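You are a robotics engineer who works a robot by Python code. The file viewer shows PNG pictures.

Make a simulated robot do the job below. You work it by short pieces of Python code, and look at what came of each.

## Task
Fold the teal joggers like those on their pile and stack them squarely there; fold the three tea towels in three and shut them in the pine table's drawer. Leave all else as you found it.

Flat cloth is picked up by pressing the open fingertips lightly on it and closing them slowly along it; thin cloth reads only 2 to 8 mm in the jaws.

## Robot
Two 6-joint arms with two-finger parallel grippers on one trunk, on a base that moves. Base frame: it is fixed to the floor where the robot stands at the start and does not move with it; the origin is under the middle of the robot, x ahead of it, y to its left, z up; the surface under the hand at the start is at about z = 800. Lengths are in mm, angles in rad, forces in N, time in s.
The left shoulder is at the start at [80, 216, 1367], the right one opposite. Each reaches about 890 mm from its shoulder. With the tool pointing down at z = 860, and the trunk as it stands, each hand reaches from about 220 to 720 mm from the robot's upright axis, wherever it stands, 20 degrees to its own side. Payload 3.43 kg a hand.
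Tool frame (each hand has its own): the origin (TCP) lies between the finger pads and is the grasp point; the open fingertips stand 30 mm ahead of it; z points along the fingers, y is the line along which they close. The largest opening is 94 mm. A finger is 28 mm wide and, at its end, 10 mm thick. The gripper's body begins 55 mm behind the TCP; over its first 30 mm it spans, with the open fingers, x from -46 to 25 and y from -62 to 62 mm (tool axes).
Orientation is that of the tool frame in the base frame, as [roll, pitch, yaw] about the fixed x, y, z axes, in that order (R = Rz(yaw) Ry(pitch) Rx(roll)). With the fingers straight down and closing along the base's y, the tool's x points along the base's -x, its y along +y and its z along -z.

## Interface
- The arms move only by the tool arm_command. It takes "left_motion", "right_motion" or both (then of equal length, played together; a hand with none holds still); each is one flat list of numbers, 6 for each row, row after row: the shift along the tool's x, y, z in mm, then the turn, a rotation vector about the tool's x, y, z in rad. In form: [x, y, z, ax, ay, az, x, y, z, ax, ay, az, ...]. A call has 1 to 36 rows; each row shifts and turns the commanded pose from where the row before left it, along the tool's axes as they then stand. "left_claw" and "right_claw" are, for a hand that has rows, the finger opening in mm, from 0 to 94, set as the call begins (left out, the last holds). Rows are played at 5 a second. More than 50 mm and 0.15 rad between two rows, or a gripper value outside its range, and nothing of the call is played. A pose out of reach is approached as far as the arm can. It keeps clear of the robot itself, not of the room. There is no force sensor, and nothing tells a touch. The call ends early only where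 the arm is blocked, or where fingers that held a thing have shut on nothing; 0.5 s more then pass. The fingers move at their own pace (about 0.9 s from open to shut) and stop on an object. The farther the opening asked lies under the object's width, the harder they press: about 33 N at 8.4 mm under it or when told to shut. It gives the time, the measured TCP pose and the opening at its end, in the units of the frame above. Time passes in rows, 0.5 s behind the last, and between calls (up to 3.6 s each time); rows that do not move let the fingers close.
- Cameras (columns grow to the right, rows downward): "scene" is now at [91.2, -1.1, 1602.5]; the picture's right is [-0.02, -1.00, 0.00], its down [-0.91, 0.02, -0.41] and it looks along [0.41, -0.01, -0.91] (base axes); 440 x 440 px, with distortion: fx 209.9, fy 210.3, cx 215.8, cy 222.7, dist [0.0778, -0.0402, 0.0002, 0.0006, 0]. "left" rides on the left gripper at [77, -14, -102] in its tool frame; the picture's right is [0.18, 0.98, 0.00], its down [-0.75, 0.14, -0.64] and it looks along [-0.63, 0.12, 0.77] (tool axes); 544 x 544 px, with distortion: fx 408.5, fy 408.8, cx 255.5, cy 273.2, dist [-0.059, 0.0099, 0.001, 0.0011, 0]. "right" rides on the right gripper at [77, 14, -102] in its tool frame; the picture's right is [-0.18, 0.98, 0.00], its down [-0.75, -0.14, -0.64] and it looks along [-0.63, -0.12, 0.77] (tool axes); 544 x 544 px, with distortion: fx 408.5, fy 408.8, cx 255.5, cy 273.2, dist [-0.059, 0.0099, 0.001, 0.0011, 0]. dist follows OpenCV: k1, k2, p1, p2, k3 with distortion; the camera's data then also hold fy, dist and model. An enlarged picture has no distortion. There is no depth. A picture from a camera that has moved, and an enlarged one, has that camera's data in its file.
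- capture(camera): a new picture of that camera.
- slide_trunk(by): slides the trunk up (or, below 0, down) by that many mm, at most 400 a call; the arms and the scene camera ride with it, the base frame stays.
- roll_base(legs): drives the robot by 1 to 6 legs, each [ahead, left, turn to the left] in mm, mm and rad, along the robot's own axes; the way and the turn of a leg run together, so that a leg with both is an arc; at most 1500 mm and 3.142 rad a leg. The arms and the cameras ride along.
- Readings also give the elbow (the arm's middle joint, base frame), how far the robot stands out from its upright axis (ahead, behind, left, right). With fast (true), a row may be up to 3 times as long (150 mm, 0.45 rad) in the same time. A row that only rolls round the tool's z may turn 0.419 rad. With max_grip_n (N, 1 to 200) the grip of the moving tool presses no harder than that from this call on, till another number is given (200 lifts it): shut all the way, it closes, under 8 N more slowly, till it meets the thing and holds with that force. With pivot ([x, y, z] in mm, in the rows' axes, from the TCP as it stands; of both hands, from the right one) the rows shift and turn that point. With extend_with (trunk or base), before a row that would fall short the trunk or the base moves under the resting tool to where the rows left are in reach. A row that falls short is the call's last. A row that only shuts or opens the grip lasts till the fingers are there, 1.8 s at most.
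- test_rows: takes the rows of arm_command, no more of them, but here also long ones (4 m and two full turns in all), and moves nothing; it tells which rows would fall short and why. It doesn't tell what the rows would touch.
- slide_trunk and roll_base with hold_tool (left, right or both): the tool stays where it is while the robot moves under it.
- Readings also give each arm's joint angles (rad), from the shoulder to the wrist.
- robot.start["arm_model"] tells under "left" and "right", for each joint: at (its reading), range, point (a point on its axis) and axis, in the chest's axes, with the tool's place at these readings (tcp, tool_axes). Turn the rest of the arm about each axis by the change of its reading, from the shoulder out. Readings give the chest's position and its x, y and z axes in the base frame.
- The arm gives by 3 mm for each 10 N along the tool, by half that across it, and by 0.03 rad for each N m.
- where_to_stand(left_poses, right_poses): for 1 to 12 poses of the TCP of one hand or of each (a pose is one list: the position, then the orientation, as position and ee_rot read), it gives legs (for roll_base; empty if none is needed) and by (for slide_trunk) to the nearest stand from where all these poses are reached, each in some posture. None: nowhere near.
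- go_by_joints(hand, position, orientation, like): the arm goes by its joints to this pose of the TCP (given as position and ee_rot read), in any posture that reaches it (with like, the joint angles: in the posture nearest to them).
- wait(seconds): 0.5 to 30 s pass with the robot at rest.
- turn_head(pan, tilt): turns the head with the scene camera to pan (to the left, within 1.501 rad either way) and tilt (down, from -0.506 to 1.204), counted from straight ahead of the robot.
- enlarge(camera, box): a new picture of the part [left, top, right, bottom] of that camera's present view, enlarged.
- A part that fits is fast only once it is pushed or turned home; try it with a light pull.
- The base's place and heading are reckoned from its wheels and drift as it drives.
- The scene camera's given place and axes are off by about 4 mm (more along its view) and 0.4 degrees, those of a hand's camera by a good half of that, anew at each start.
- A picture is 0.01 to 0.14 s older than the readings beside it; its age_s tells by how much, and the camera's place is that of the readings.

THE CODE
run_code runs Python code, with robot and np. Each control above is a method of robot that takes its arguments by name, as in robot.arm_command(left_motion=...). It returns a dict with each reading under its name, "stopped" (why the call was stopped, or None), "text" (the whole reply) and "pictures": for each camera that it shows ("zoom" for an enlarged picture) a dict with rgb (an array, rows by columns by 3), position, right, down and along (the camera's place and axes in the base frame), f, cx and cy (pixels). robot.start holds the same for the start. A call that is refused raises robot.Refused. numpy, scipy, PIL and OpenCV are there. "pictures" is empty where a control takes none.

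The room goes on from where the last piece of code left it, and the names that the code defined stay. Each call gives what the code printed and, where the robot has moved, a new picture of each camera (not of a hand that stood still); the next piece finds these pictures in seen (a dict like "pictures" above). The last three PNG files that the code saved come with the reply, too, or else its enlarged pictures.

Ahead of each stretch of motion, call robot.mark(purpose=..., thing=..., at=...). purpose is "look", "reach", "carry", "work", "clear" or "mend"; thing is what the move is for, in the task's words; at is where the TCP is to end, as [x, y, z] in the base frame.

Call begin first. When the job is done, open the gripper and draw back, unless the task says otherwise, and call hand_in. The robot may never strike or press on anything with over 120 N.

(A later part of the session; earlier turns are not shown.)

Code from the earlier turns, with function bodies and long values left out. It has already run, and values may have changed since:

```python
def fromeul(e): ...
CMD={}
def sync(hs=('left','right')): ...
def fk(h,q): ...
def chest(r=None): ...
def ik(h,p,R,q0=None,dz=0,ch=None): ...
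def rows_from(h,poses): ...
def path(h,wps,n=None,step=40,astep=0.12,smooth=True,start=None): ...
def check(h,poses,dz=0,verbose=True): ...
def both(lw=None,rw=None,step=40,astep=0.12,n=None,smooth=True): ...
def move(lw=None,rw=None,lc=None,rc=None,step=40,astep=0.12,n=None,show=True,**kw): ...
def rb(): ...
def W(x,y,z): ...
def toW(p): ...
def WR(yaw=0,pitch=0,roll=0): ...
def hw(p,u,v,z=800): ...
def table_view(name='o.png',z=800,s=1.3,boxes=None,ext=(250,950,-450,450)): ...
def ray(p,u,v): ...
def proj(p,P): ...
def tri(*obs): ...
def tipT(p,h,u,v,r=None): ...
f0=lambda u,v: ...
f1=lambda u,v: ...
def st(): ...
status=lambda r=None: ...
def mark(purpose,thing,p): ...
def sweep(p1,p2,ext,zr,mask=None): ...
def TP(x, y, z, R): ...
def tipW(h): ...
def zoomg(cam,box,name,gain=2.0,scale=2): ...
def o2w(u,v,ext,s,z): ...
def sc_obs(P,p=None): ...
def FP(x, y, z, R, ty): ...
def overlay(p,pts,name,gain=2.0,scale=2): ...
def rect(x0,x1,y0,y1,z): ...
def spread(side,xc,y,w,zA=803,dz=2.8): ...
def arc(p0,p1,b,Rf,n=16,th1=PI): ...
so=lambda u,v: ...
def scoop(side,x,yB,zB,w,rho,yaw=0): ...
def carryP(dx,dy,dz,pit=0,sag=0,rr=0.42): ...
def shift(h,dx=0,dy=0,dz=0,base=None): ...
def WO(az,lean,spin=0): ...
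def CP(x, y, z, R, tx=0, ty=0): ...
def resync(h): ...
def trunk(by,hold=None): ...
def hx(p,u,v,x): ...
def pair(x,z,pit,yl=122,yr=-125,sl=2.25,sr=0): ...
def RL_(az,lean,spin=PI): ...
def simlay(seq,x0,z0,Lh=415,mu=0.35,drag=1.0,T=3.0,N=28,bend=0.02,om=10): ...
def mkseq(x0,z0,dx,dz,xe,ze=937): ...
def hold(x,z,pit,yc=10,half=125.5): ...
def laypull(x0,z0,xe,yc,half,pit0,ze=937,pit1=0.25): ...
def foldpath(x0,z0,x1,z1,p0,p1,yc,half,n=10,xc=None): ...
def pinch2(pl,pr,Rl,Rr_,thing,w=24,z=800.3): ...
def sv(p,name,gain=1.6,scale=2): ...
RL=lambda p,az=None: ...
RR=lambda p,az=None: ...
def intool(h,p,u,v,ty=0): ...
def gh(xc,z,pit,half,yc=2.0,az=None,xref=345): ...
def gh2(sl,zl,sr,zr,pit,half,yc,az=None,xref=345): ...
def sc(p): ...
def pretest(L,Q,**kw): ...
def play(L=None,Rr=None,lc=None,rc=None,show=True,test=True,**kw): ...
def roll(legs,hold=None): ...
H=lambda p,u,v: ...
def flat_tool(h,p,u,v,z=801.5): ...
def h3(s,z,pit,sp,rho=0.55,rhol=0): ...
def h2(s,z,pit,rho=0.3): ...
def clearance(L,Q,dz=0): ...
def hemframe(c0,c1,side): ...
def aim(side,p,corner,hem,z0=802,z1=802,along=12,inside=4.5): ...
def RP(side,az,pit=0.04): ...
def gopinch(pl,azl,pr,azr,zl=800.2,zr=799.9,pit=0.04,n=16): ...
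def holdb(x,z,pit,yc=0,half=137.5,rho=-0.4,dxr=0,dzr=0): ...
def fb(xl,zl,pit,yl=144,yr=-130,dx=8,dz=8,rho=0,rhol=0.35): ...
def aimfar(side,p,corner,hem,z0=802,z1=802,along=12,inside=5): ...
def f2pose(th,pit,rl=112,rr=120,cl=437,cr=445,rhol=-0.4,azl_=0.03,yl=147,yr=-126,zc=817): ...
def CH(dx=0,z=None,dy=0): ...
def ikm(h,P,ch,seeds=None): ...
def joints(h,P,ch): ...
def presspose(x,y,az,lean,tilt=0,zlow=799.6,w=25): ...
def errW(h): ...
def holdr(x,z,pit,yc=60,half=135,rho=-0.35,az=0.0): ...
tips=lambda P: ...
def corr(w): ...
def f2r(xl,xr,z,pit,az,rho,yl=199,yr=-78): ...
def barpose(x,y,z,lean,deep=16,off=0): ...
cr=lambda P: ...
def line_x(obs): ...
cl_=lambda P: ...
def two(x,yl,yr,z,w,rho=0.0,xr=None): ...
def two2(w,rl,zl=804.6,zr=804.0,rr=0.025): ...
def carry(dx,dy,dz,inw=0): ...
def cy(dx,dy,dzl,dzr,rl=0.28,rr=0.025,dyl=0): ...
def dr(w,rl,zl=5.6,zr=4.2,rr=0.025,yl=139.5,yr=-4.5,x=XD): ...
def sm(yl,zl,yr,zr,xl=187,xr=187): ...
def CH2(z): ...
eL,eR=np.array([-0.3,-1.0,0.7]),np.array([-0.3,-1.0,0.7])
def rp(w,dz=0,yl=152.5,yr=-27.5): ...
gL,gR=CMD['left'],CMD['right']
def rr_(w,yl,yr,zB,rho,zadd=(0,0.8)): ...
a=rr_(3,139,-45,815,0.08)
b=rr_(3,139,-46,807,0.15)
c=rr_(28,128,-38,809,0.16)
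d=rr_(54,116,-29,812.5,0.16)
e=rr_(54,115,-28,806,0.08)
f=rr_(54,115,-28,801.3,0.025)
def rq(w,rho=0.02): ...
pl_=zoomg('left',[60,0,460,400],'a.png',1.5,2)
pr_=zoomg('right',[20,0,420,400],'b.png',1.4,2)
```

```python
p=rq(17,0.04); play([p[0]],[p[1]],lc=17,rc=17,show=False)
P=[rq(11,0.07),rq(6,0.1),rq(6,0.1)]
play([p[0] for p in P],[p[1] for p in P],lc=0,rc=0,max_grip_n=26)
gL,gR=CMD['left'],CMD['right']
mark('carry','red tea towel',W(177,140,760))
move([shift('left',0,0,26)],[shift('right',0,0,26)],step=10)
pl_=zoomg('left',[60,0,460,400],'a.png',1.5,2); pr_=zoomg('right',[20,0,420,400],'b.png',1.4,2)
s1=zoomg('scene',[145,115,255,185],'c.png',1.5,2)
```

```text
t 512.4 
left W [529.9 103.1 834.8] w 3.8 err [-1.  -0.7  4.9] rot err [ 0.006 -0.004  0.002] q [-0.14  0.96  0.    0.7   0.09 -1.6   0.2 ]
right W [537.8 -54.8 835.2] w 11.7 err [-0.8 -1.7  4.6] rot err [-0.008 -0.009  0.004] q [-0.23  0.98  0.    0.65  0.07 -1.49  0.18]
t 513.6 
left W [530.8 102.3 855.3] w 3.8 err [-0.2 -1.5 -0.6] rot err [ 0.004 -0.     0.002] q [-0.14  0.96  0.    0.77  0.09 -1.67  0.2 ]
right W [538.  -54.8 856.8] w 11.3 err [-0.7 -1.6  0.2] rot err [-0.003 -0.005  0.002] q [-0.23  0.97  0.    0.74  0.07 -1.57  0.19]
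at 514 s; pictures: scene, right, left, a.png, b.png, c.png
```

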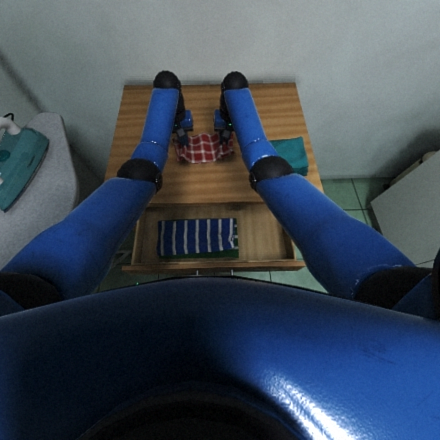

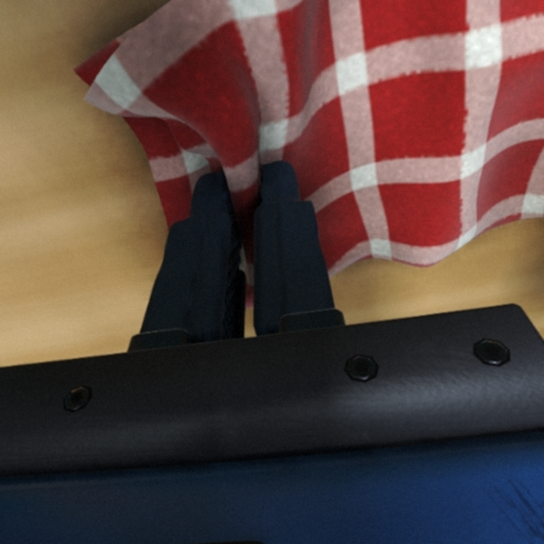

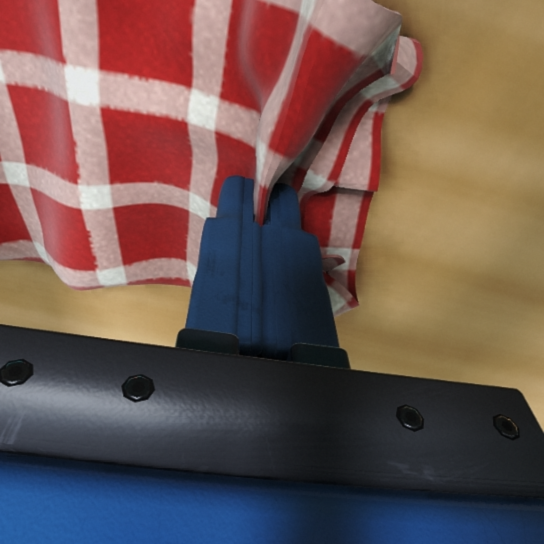

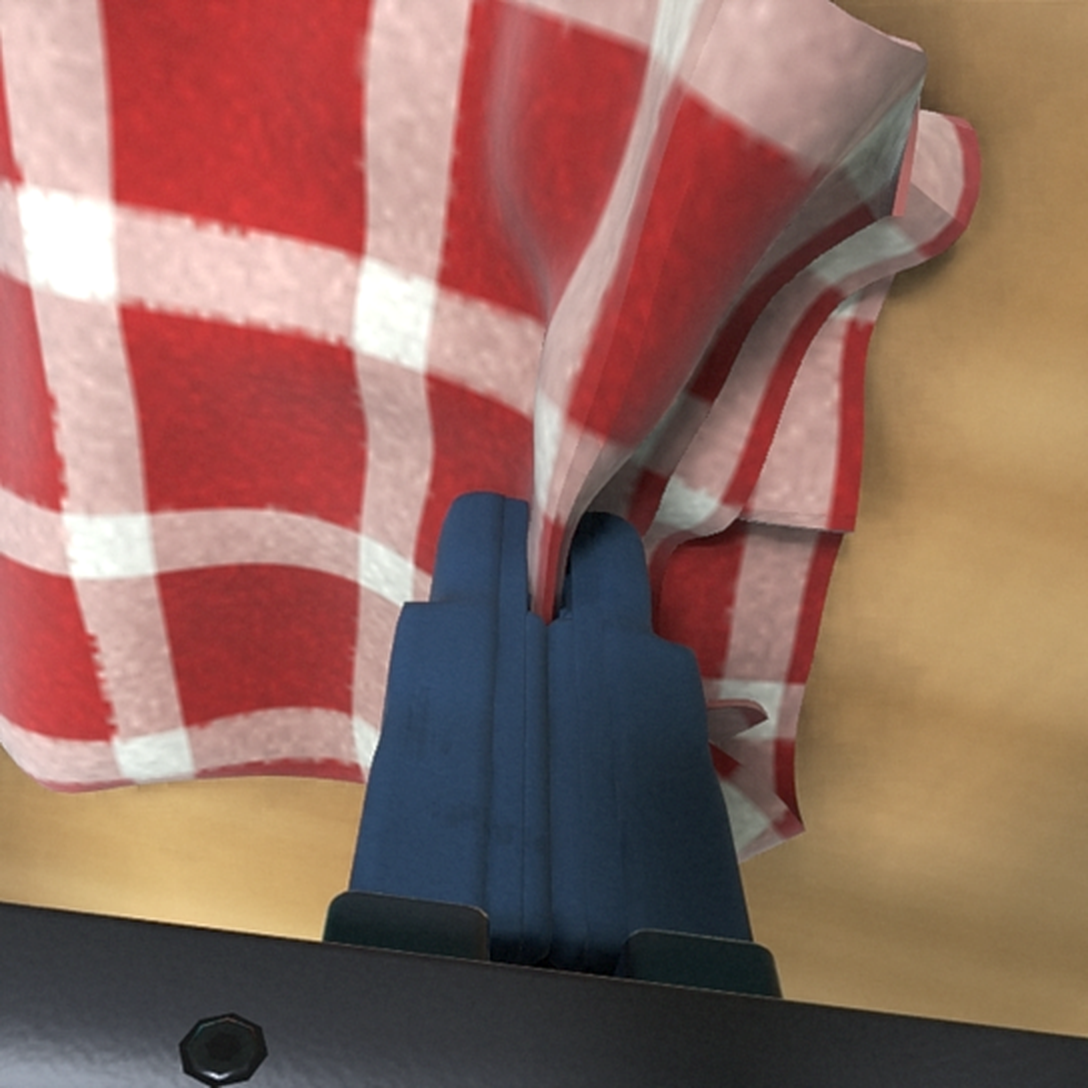

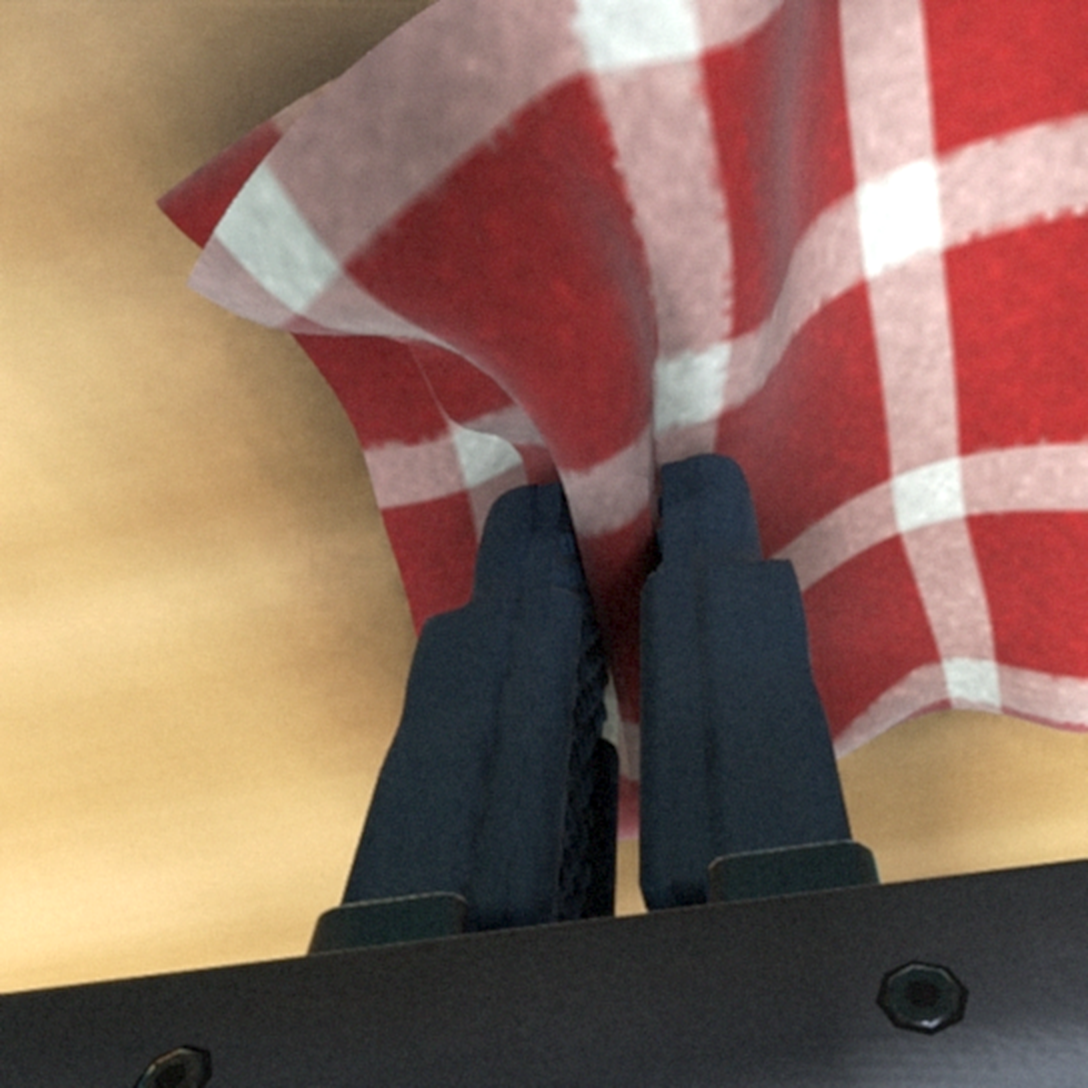

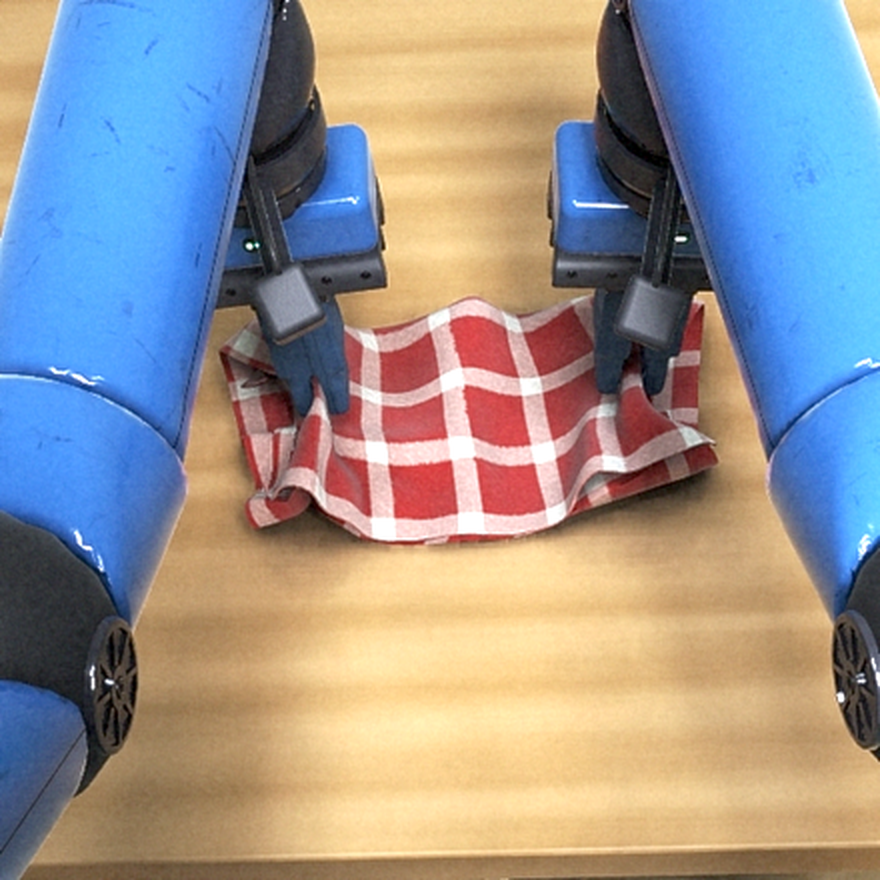

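```python
print('L bottom',[list(hw(pl_,u/2,v/2,802)[:2]) for u,v in ((890,285),(865,400),(845,535),(815,650),(795,800))])
print('R bottom',[list(hw(pr_,u/2,v/2,802)[:2]) for u,v in ((295,335),(360,440),(385,520),(418,630))])
print(tipW('left'),tipW('right'))
print('scene',[list(hw(s1,u/2,v/2,802)[:2]) for u,v in ((228,400),(245,460),(700,360),(699,420))])
print(tri(H(pl_,822,695),H(s1,240,380)) )
s2=zoomg('scene',[168,135,208,165],'a.png',1.5,2); s3=zoomg('scene',[200,130,240,165],'b.png',1.5,2)
```

```text
L bottom [[np.float64(488.1), np.float64(136.3)], [np.float64(503.6), np.float64(139.8)], [np.float64(524.5), np.float64(146.0)], [np.float64(546.3), np.float64(150.2)], [np.float64(579.9), np.float64(160.4)]]
R bottom [[np.float64(509.2), np.float64(-93.8)], [np.float64(526.2), np.float64(-90.3)], [np.float64(540.3), np.float64(-91.1)], [np.float64(563.0), np.float64(-92.5)]]
[531.9  99.4 825.5] [541.5 -51.8 827.1]
scene [[np.float64(544.5), np.float64(155.8)], [np.float64(505.0), np.float64(145.1)], [np.float64(565.5), np.float64(-86.2)], [np.float64(525.3), np.float64(-83.4)]]
(array([543. , 147.7, 817.9]), [1.1, 1.1])
at 514 s; pictures: a.png, b.png
```

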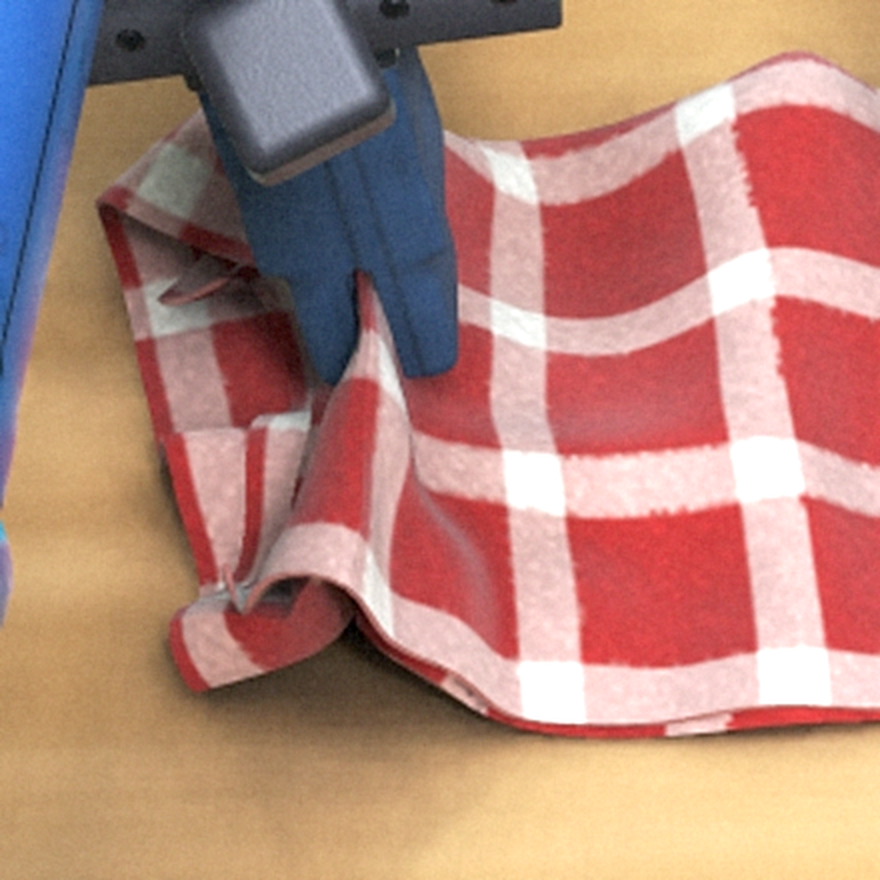

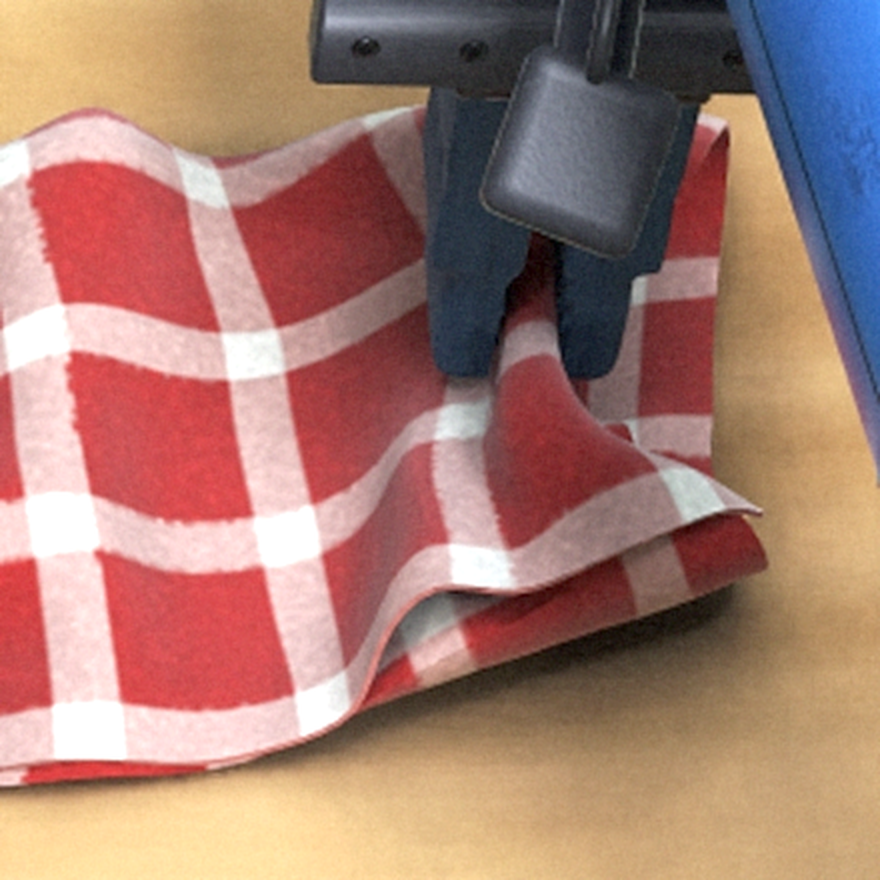

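```python
trunk(140); st(); print(tipW('left'),tipW('right'))
pl_=zoomg('left',[0,0,544,544],'a.png',1.5,2); pr_=zoomg('right',[0,0,544,544],'b.png',1.4,2)
s1=zoomg('scene',[160,120,245,185],'c.png',1.5,2)
```

```text
chest z 1365.8
t 515.8 
left W [530.5 102.3 994.3] w 3.8 err [-0.3 -1.   0.7] rot err [0. 0. 0.] q [-0.14  0.95  0.    0.78  0.09 -1.67  0.2 ]
right W [537.7 -54.2 995.9] w 11.3 err [-0.3 -1.   0.7] rot err [0. 0. 0.] q [-0.23  0.97  0.    0.73  0.07 -1.57  0.19]
[531.7  99.5 964.5] [541.1 -51.3 966.2]
at 519 s; pictures: scene, right, left, a.png, b.png, c.png
```

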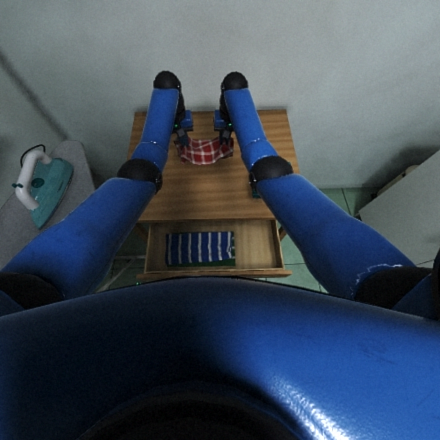

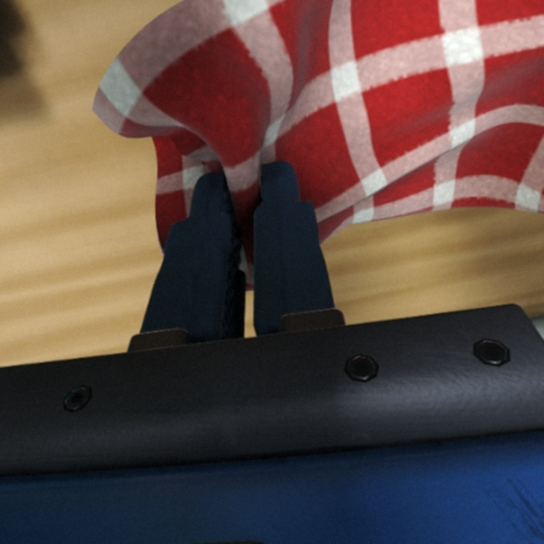

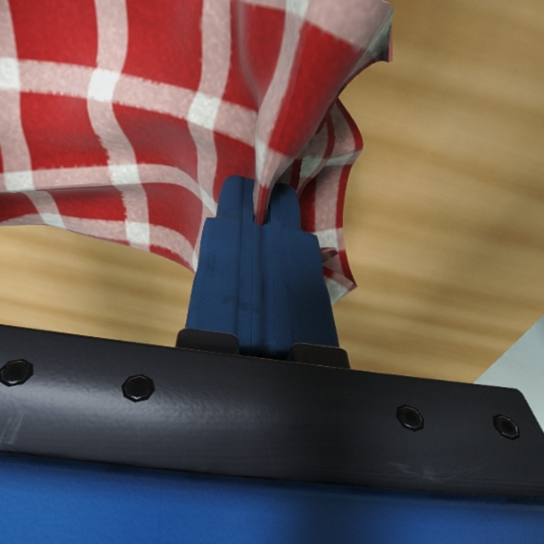

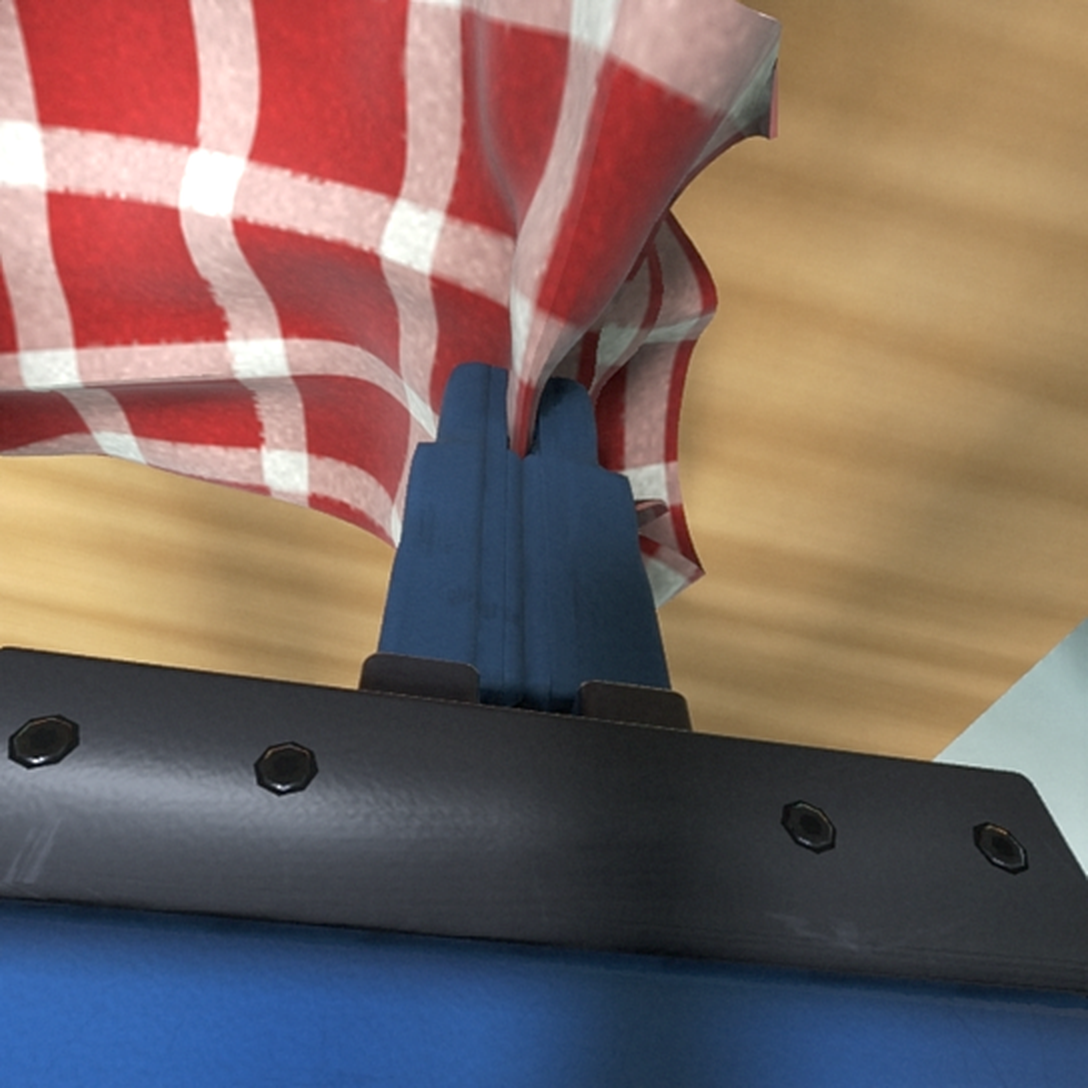

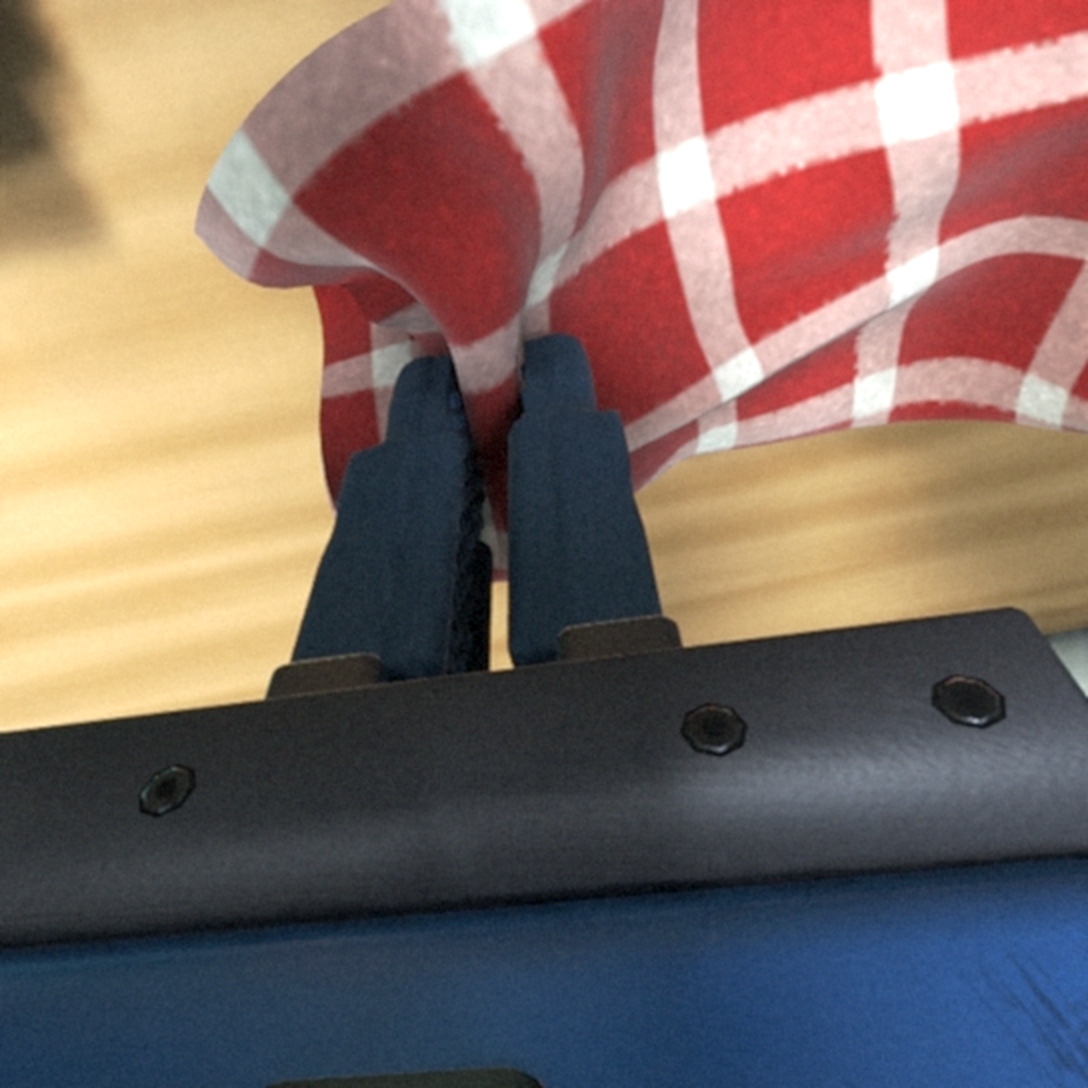

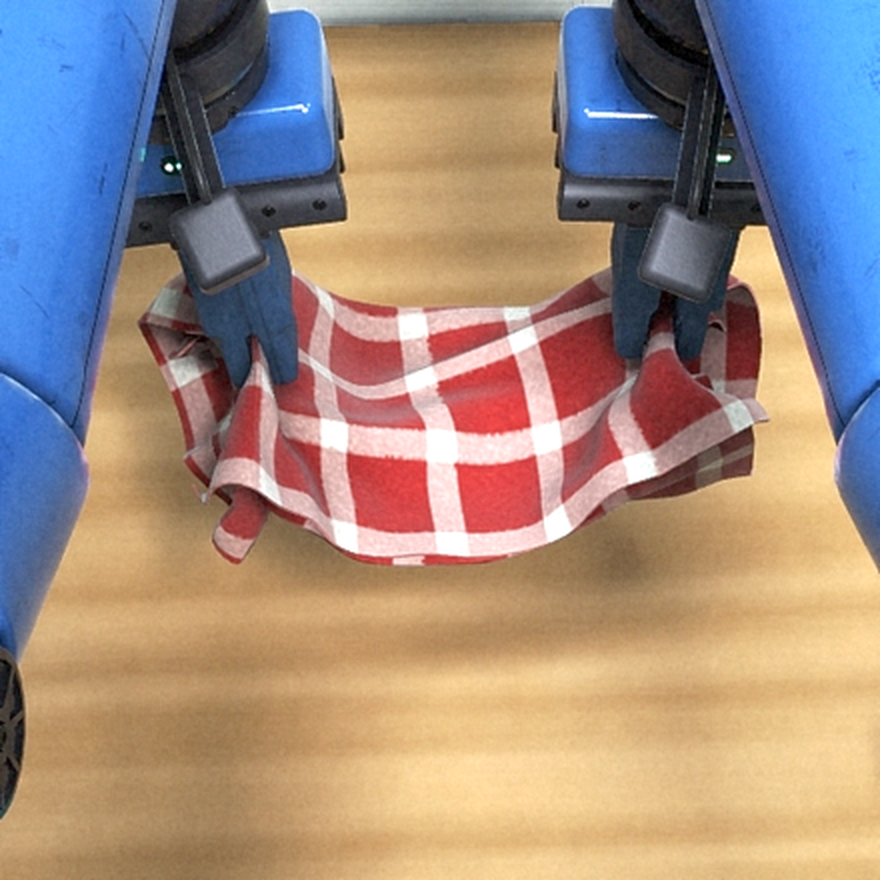

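```python
st()
for h in ('left','right'): print(h, tipW(h), errW(h))
print(eL,eR)
from PIL import Image
for c in ('scene','left','right'):
    p=robot.capture(camera=c)['pictures'][c]; globals()['P_'+c]=p
    Image.fromarray(p['rgb']).resize((880,880)).save(f'{c}.png')
```

```text
t 515.8 
left W [530.5 102.3 994.3] w 3.8 err [-0.3 -1.   0.7] rot err [0. 0. 0.] q [-0.14  0.95  0.    0.78  0.09 -1.67  0.2 ]
right W [537.7 -54.2 995.9] w 11.3 err [-0.3 -1.   0.7] rot err [0. 0. 0.] q [-0.23  0.97  0.    0.73  0.07 -1.57  0.19]
left [531.7  99.5 964.5] [-0.3 -1.   0.7]
right [541.1 -51.3 966.2] [-0.3 -1.   0.7]
[-0.3 -1.   0.7] [-0.3 -1.   0.7]
at 526 s; pictures: scene.png, left.png, right.png
```

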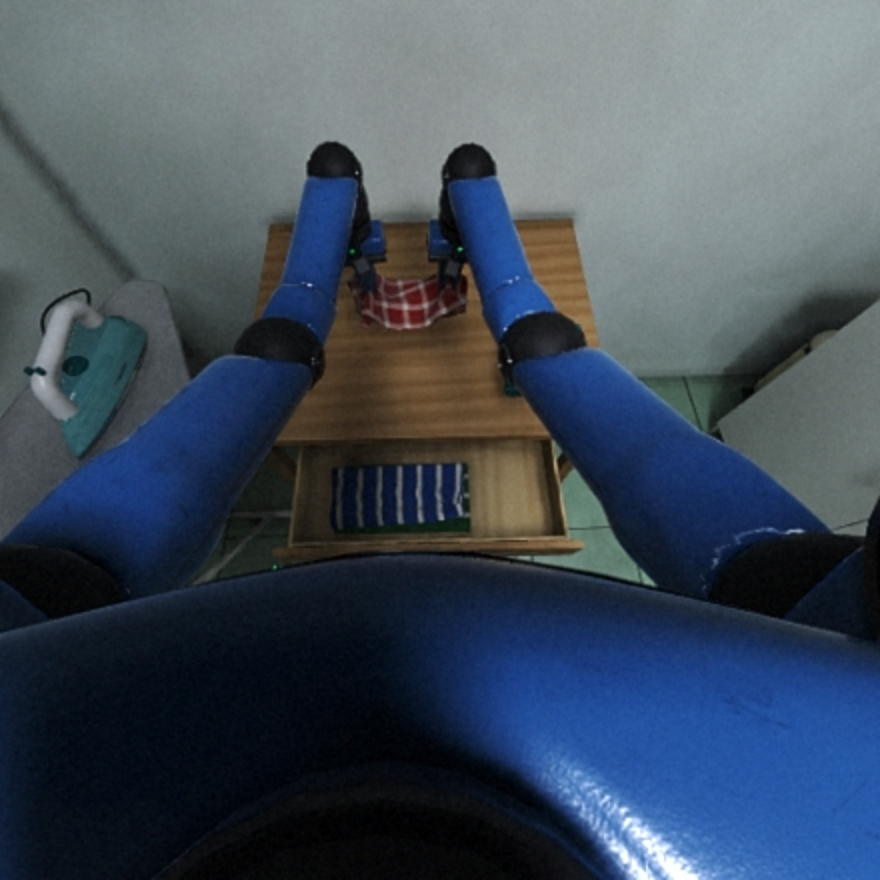

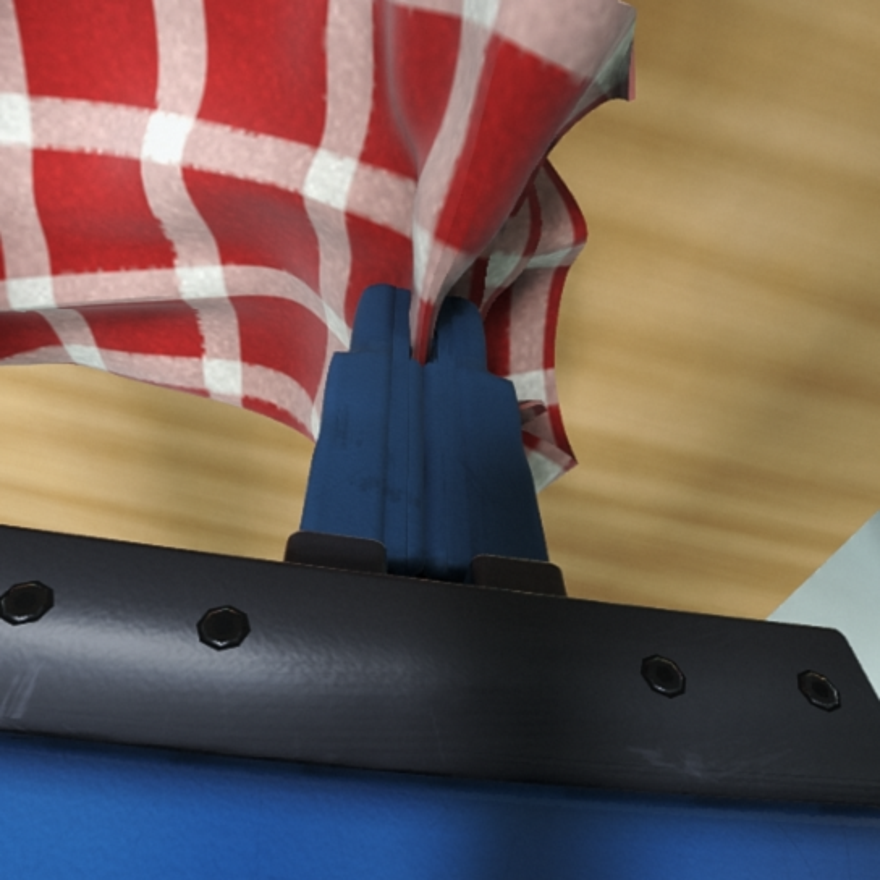

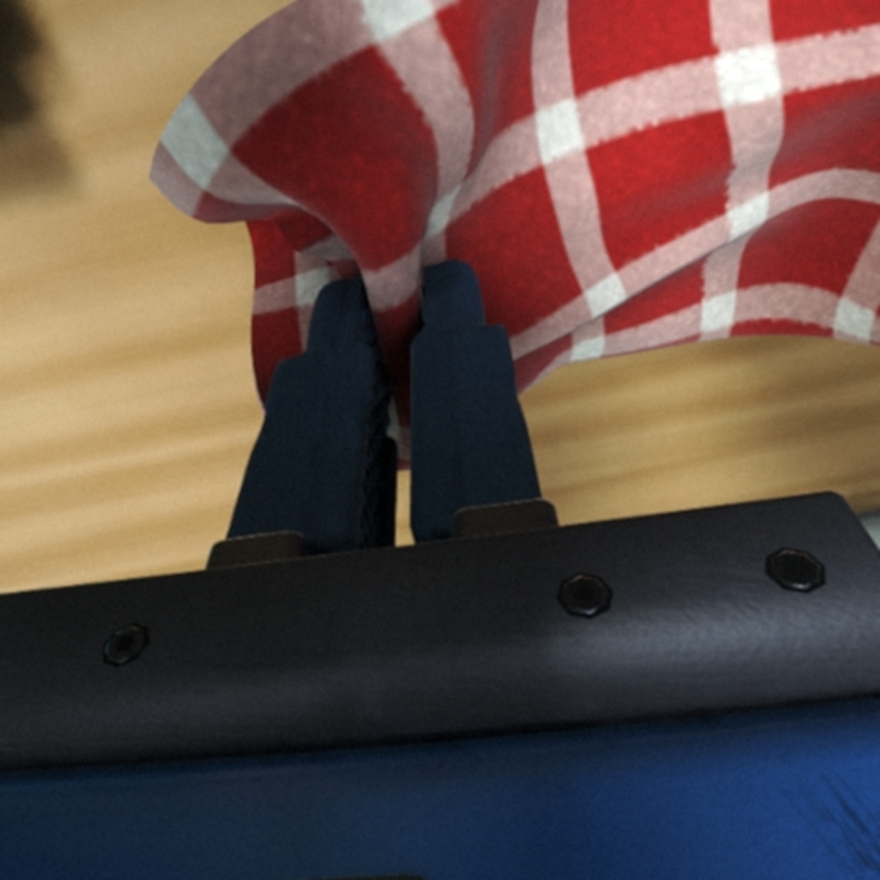

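```python
z1=zoomg('scene',[160,115,250,205],'z1.png',1.8,2)
z2=zoomg('scene',[130,190,300,360],'z2.png',2.2,2)
print(z1['rgb'].shape)
```

```text
(440, 440, 3)
at 531 s; pictures: z1.png, z2.png
```

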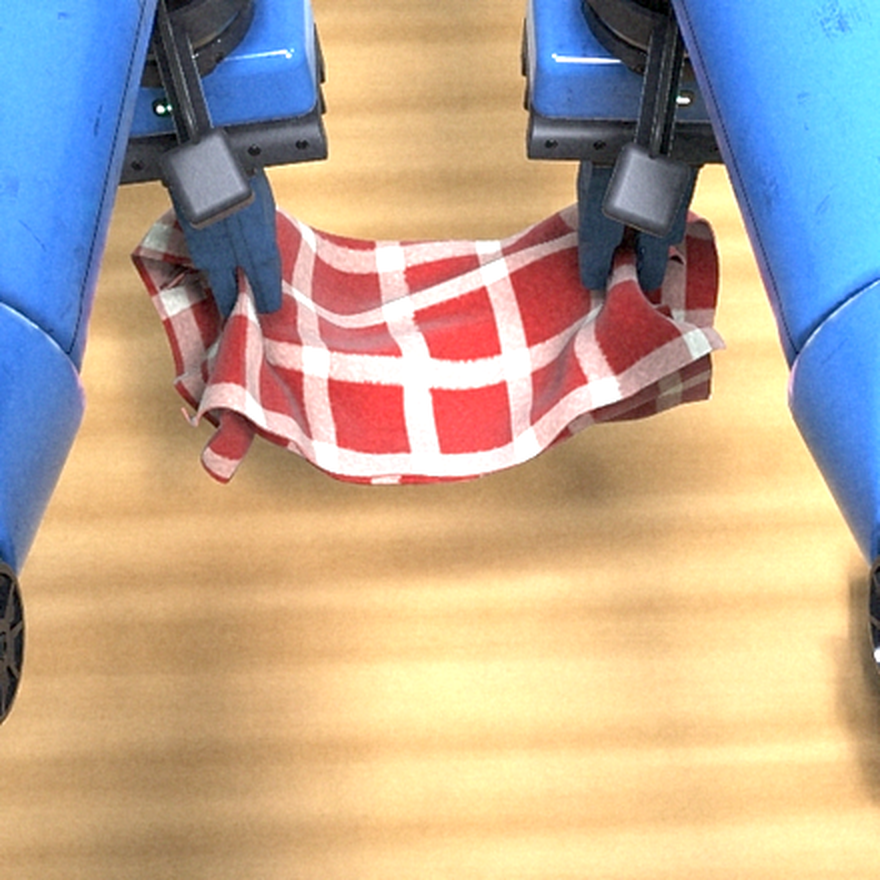

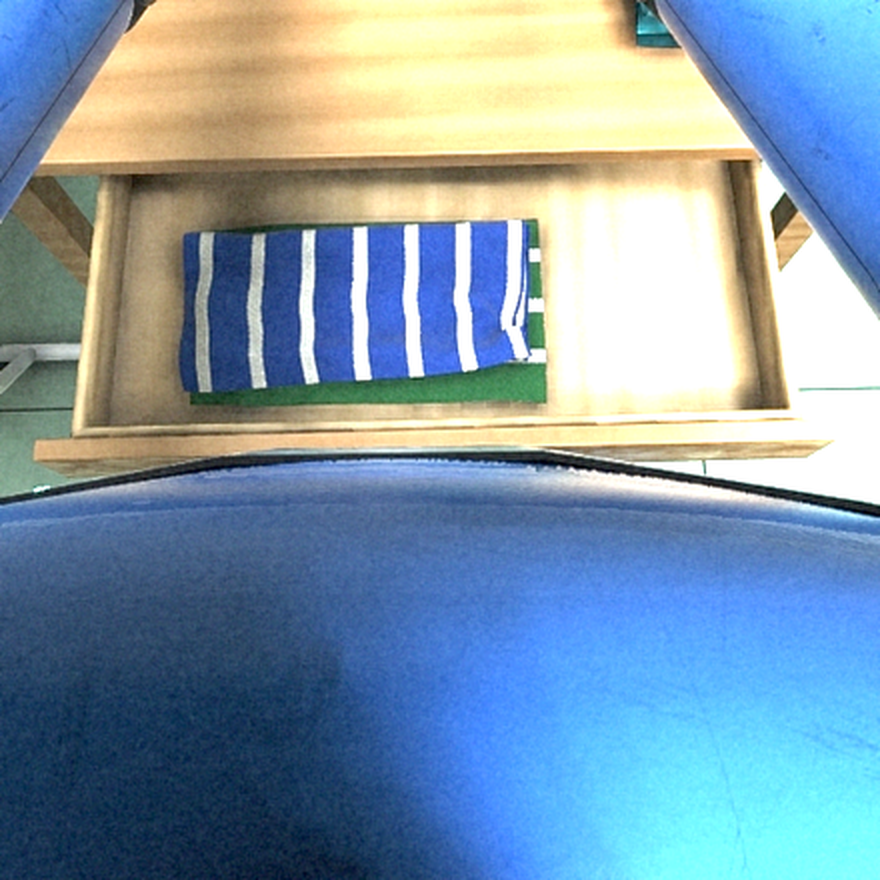

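```python
def pr(x,yl,z,pitch,yaw=0.0,dx=0,gap=151.5,rho=0.1):
    return corr((TP(x-dx,yl,z,WR(yaw,pitch,-rho)),TP(x+dx,yl-gap,z,WR(yaw,pitch+0.0,rho))))
wp=[pr(400,118,915,0.06,0.02,2),pr(270,135,878,0.08,0.005,0.5),pr(195,144,862,0.10),pr(179,146,835,0.07),pr(177,146,797,0.03)]
L,Q=both([w[0] for w in wp],[w[1] for w in wp],step=26)
print(len(L),pretest(L,Q)); print(clearance(L,Q))
```

```text
20 every row is in reach
[157. 157. 157. 157. 157. 157. 158. 158. 158. 158. 158. 158. 158. 158.
 158. 158. 158. 157. 157. 157.]
at 533 s; pictures: scene
```

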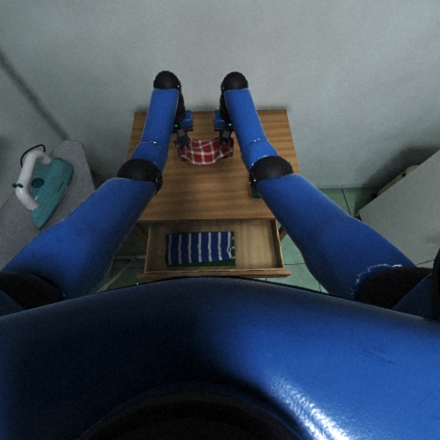

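```python
for P in (L[8],L[14],L[-1]):
    q,e,pts=joints('left',P,chest()); print(q.round(2),round(e,1),pts[3:])
mark('carry','red tea towel',L[-1][0])
r=play(L,Q)
z1=zoomg('scene',[130,180,300,350],'z1.png',2.0,2)
```

```text
[-0.14  0.33  0.    1.69  0.09 -1.93  0.21] 0.0 [array([  42.,  194., 1034.]), array([ 149.,  177., 1044.]), array([ 342.,  148., 1136.]), array([ 346.,  141., 1066.])]
[-0.16 -0.09  0.    2.09  0.09 -1.89  0.2 ] 0.0 [array([-104.,  216., 1002.]), array([   3.,  198., 1010.]), array([ 196.,  165., 1099.]), array([ 203.,  159., 1030.])]
[-0.16 -0.2   0.    1.98  0.09 -1.72  0.18] 0.0 [array([-144.,  223., 1004.]), array([-39., 205., 987.]), array([ 170.,  170., 1030.]), array([172., 163., 960.])]
t 537.3 
left W [175.7 148.6 828.8] w 3.8 err [-0.7 -1.4  2.7] rot err [-0.002  0.     0.002] q [-0.16 -0.2   0.    1.98  0.09 -1.73  0.19]
right W [175.9  -8.8 827.8] w 11.5 err [-0.5 -1.3  1.7] rot err [ 0.001 -0.003 -0.004] q [-0.59 -0.05  0.    1.83  0.07 -1.7   0.6 ]
at 537 s; pictures: scene, right, left, z1.png
```

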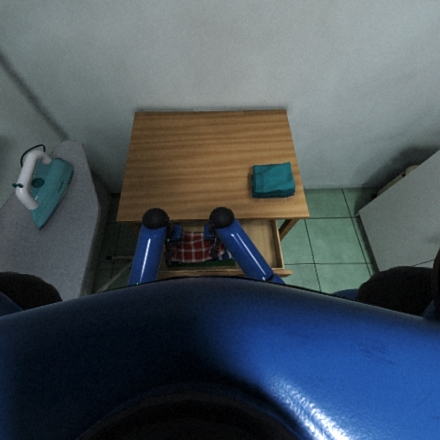

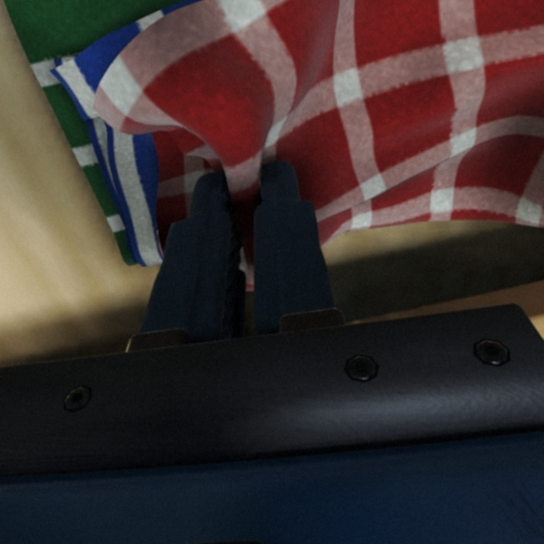

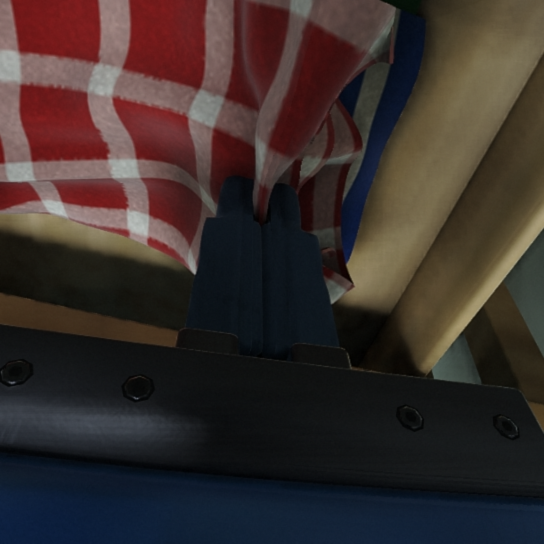

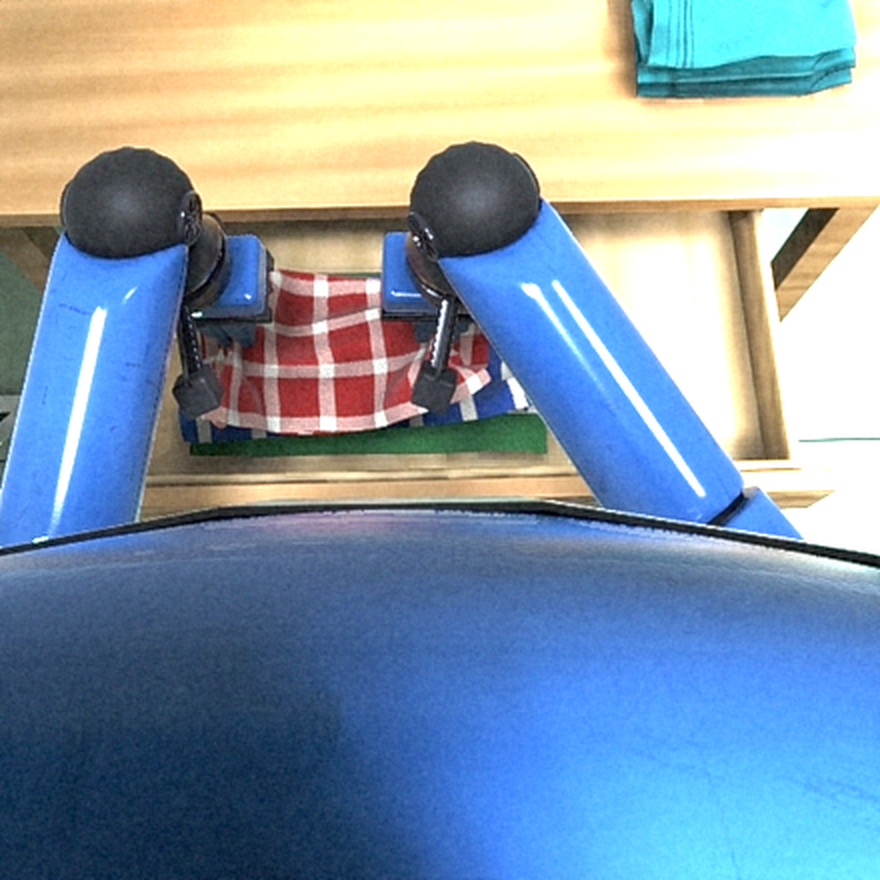

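```python
wp=[pr(177,145,774,0.02),pr(177,127,747,0.01),pr(177,118,728,0.0),pr(177,117,719,0.0)]
L,Q=both([w[0] for w in wp],[w[1] for w in wp],step=12)
print(len(L))
mark('carry','red tea towel',L[-1][0])
r=play(L,Q)
z1=zoomg('scene',[130,200,270,340],'z1.png',2.0,2)
print(tipW('left'),tipW('right'))
```

```text
9
t 539.8 
left W [176.2 119.7 751.5] w 3.8 err [-1.1 -1.3  3.3] rot err [ 0.002 -0.003  0.005] q [-0.26 -0.16  0.    1.7   0.09 -1.51  0.26]
right W [177.  -37.8 750.1] w 11.5 err [-0.3 -1.3  1.9] rot err [ 0.003  0.001 -0.004] q [-0.5  -0.07  0.    1.61  0.09 -1.49  0.49]
[176.3 116.8 721.6] [176.9 -34.7 720.3]
at 540 s; pictures: scene, right, left, z1.png
```

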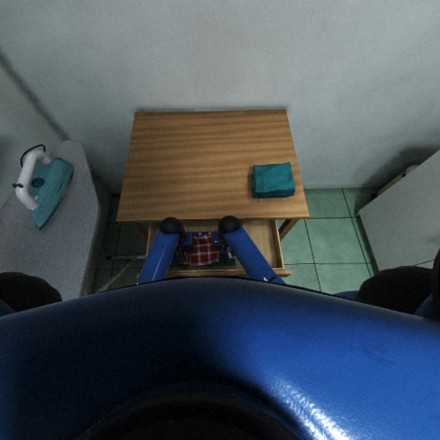

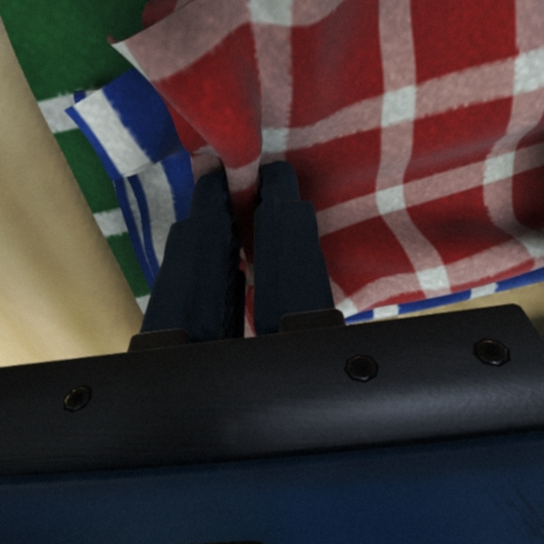

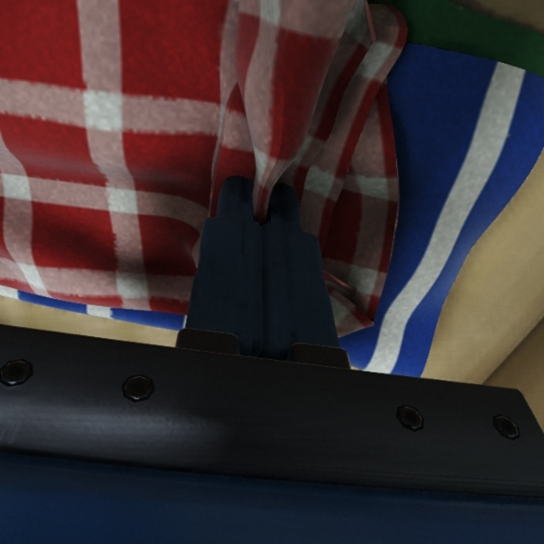

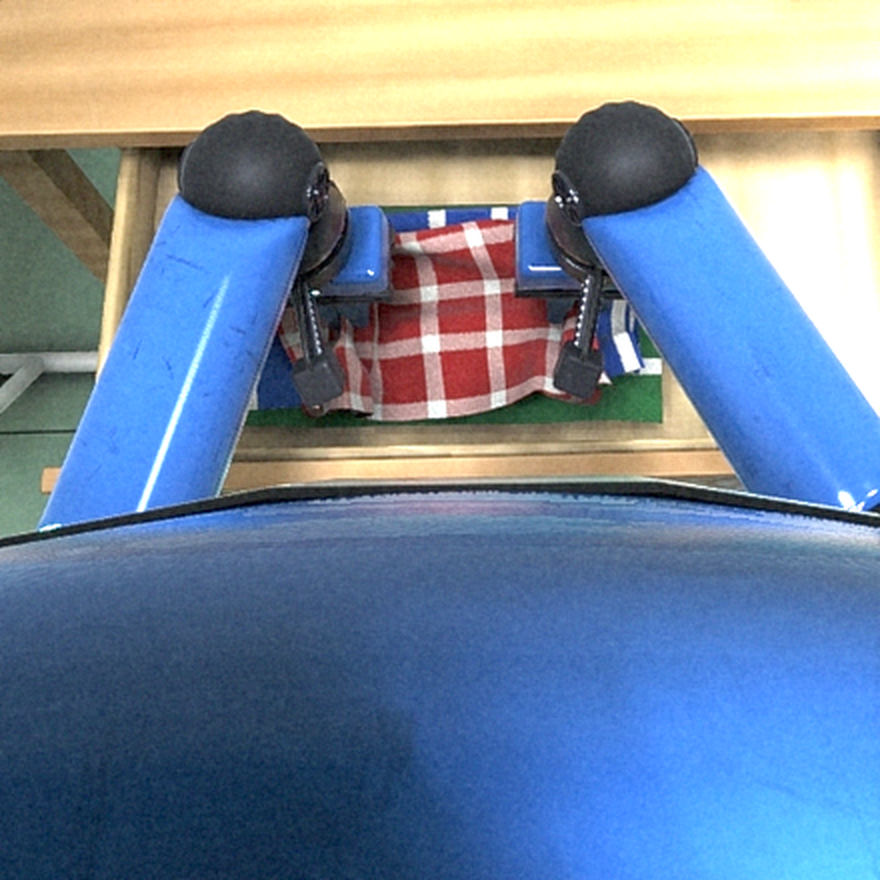

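```python
zr=zoomg('right',[0,0,360,360],'zr.png',2.2,2)
zl=zoomg('left',[150,0,510,360],'zl.png',2.2,2)
z1=zoomg('scene',[165,220,245,300],'z1.png',2.4,2)
print(zr['rgb'].shape)
```

```text
(544, 544, 3)
at 540 s; pictures: zr.png, zl.png, z1.png
```

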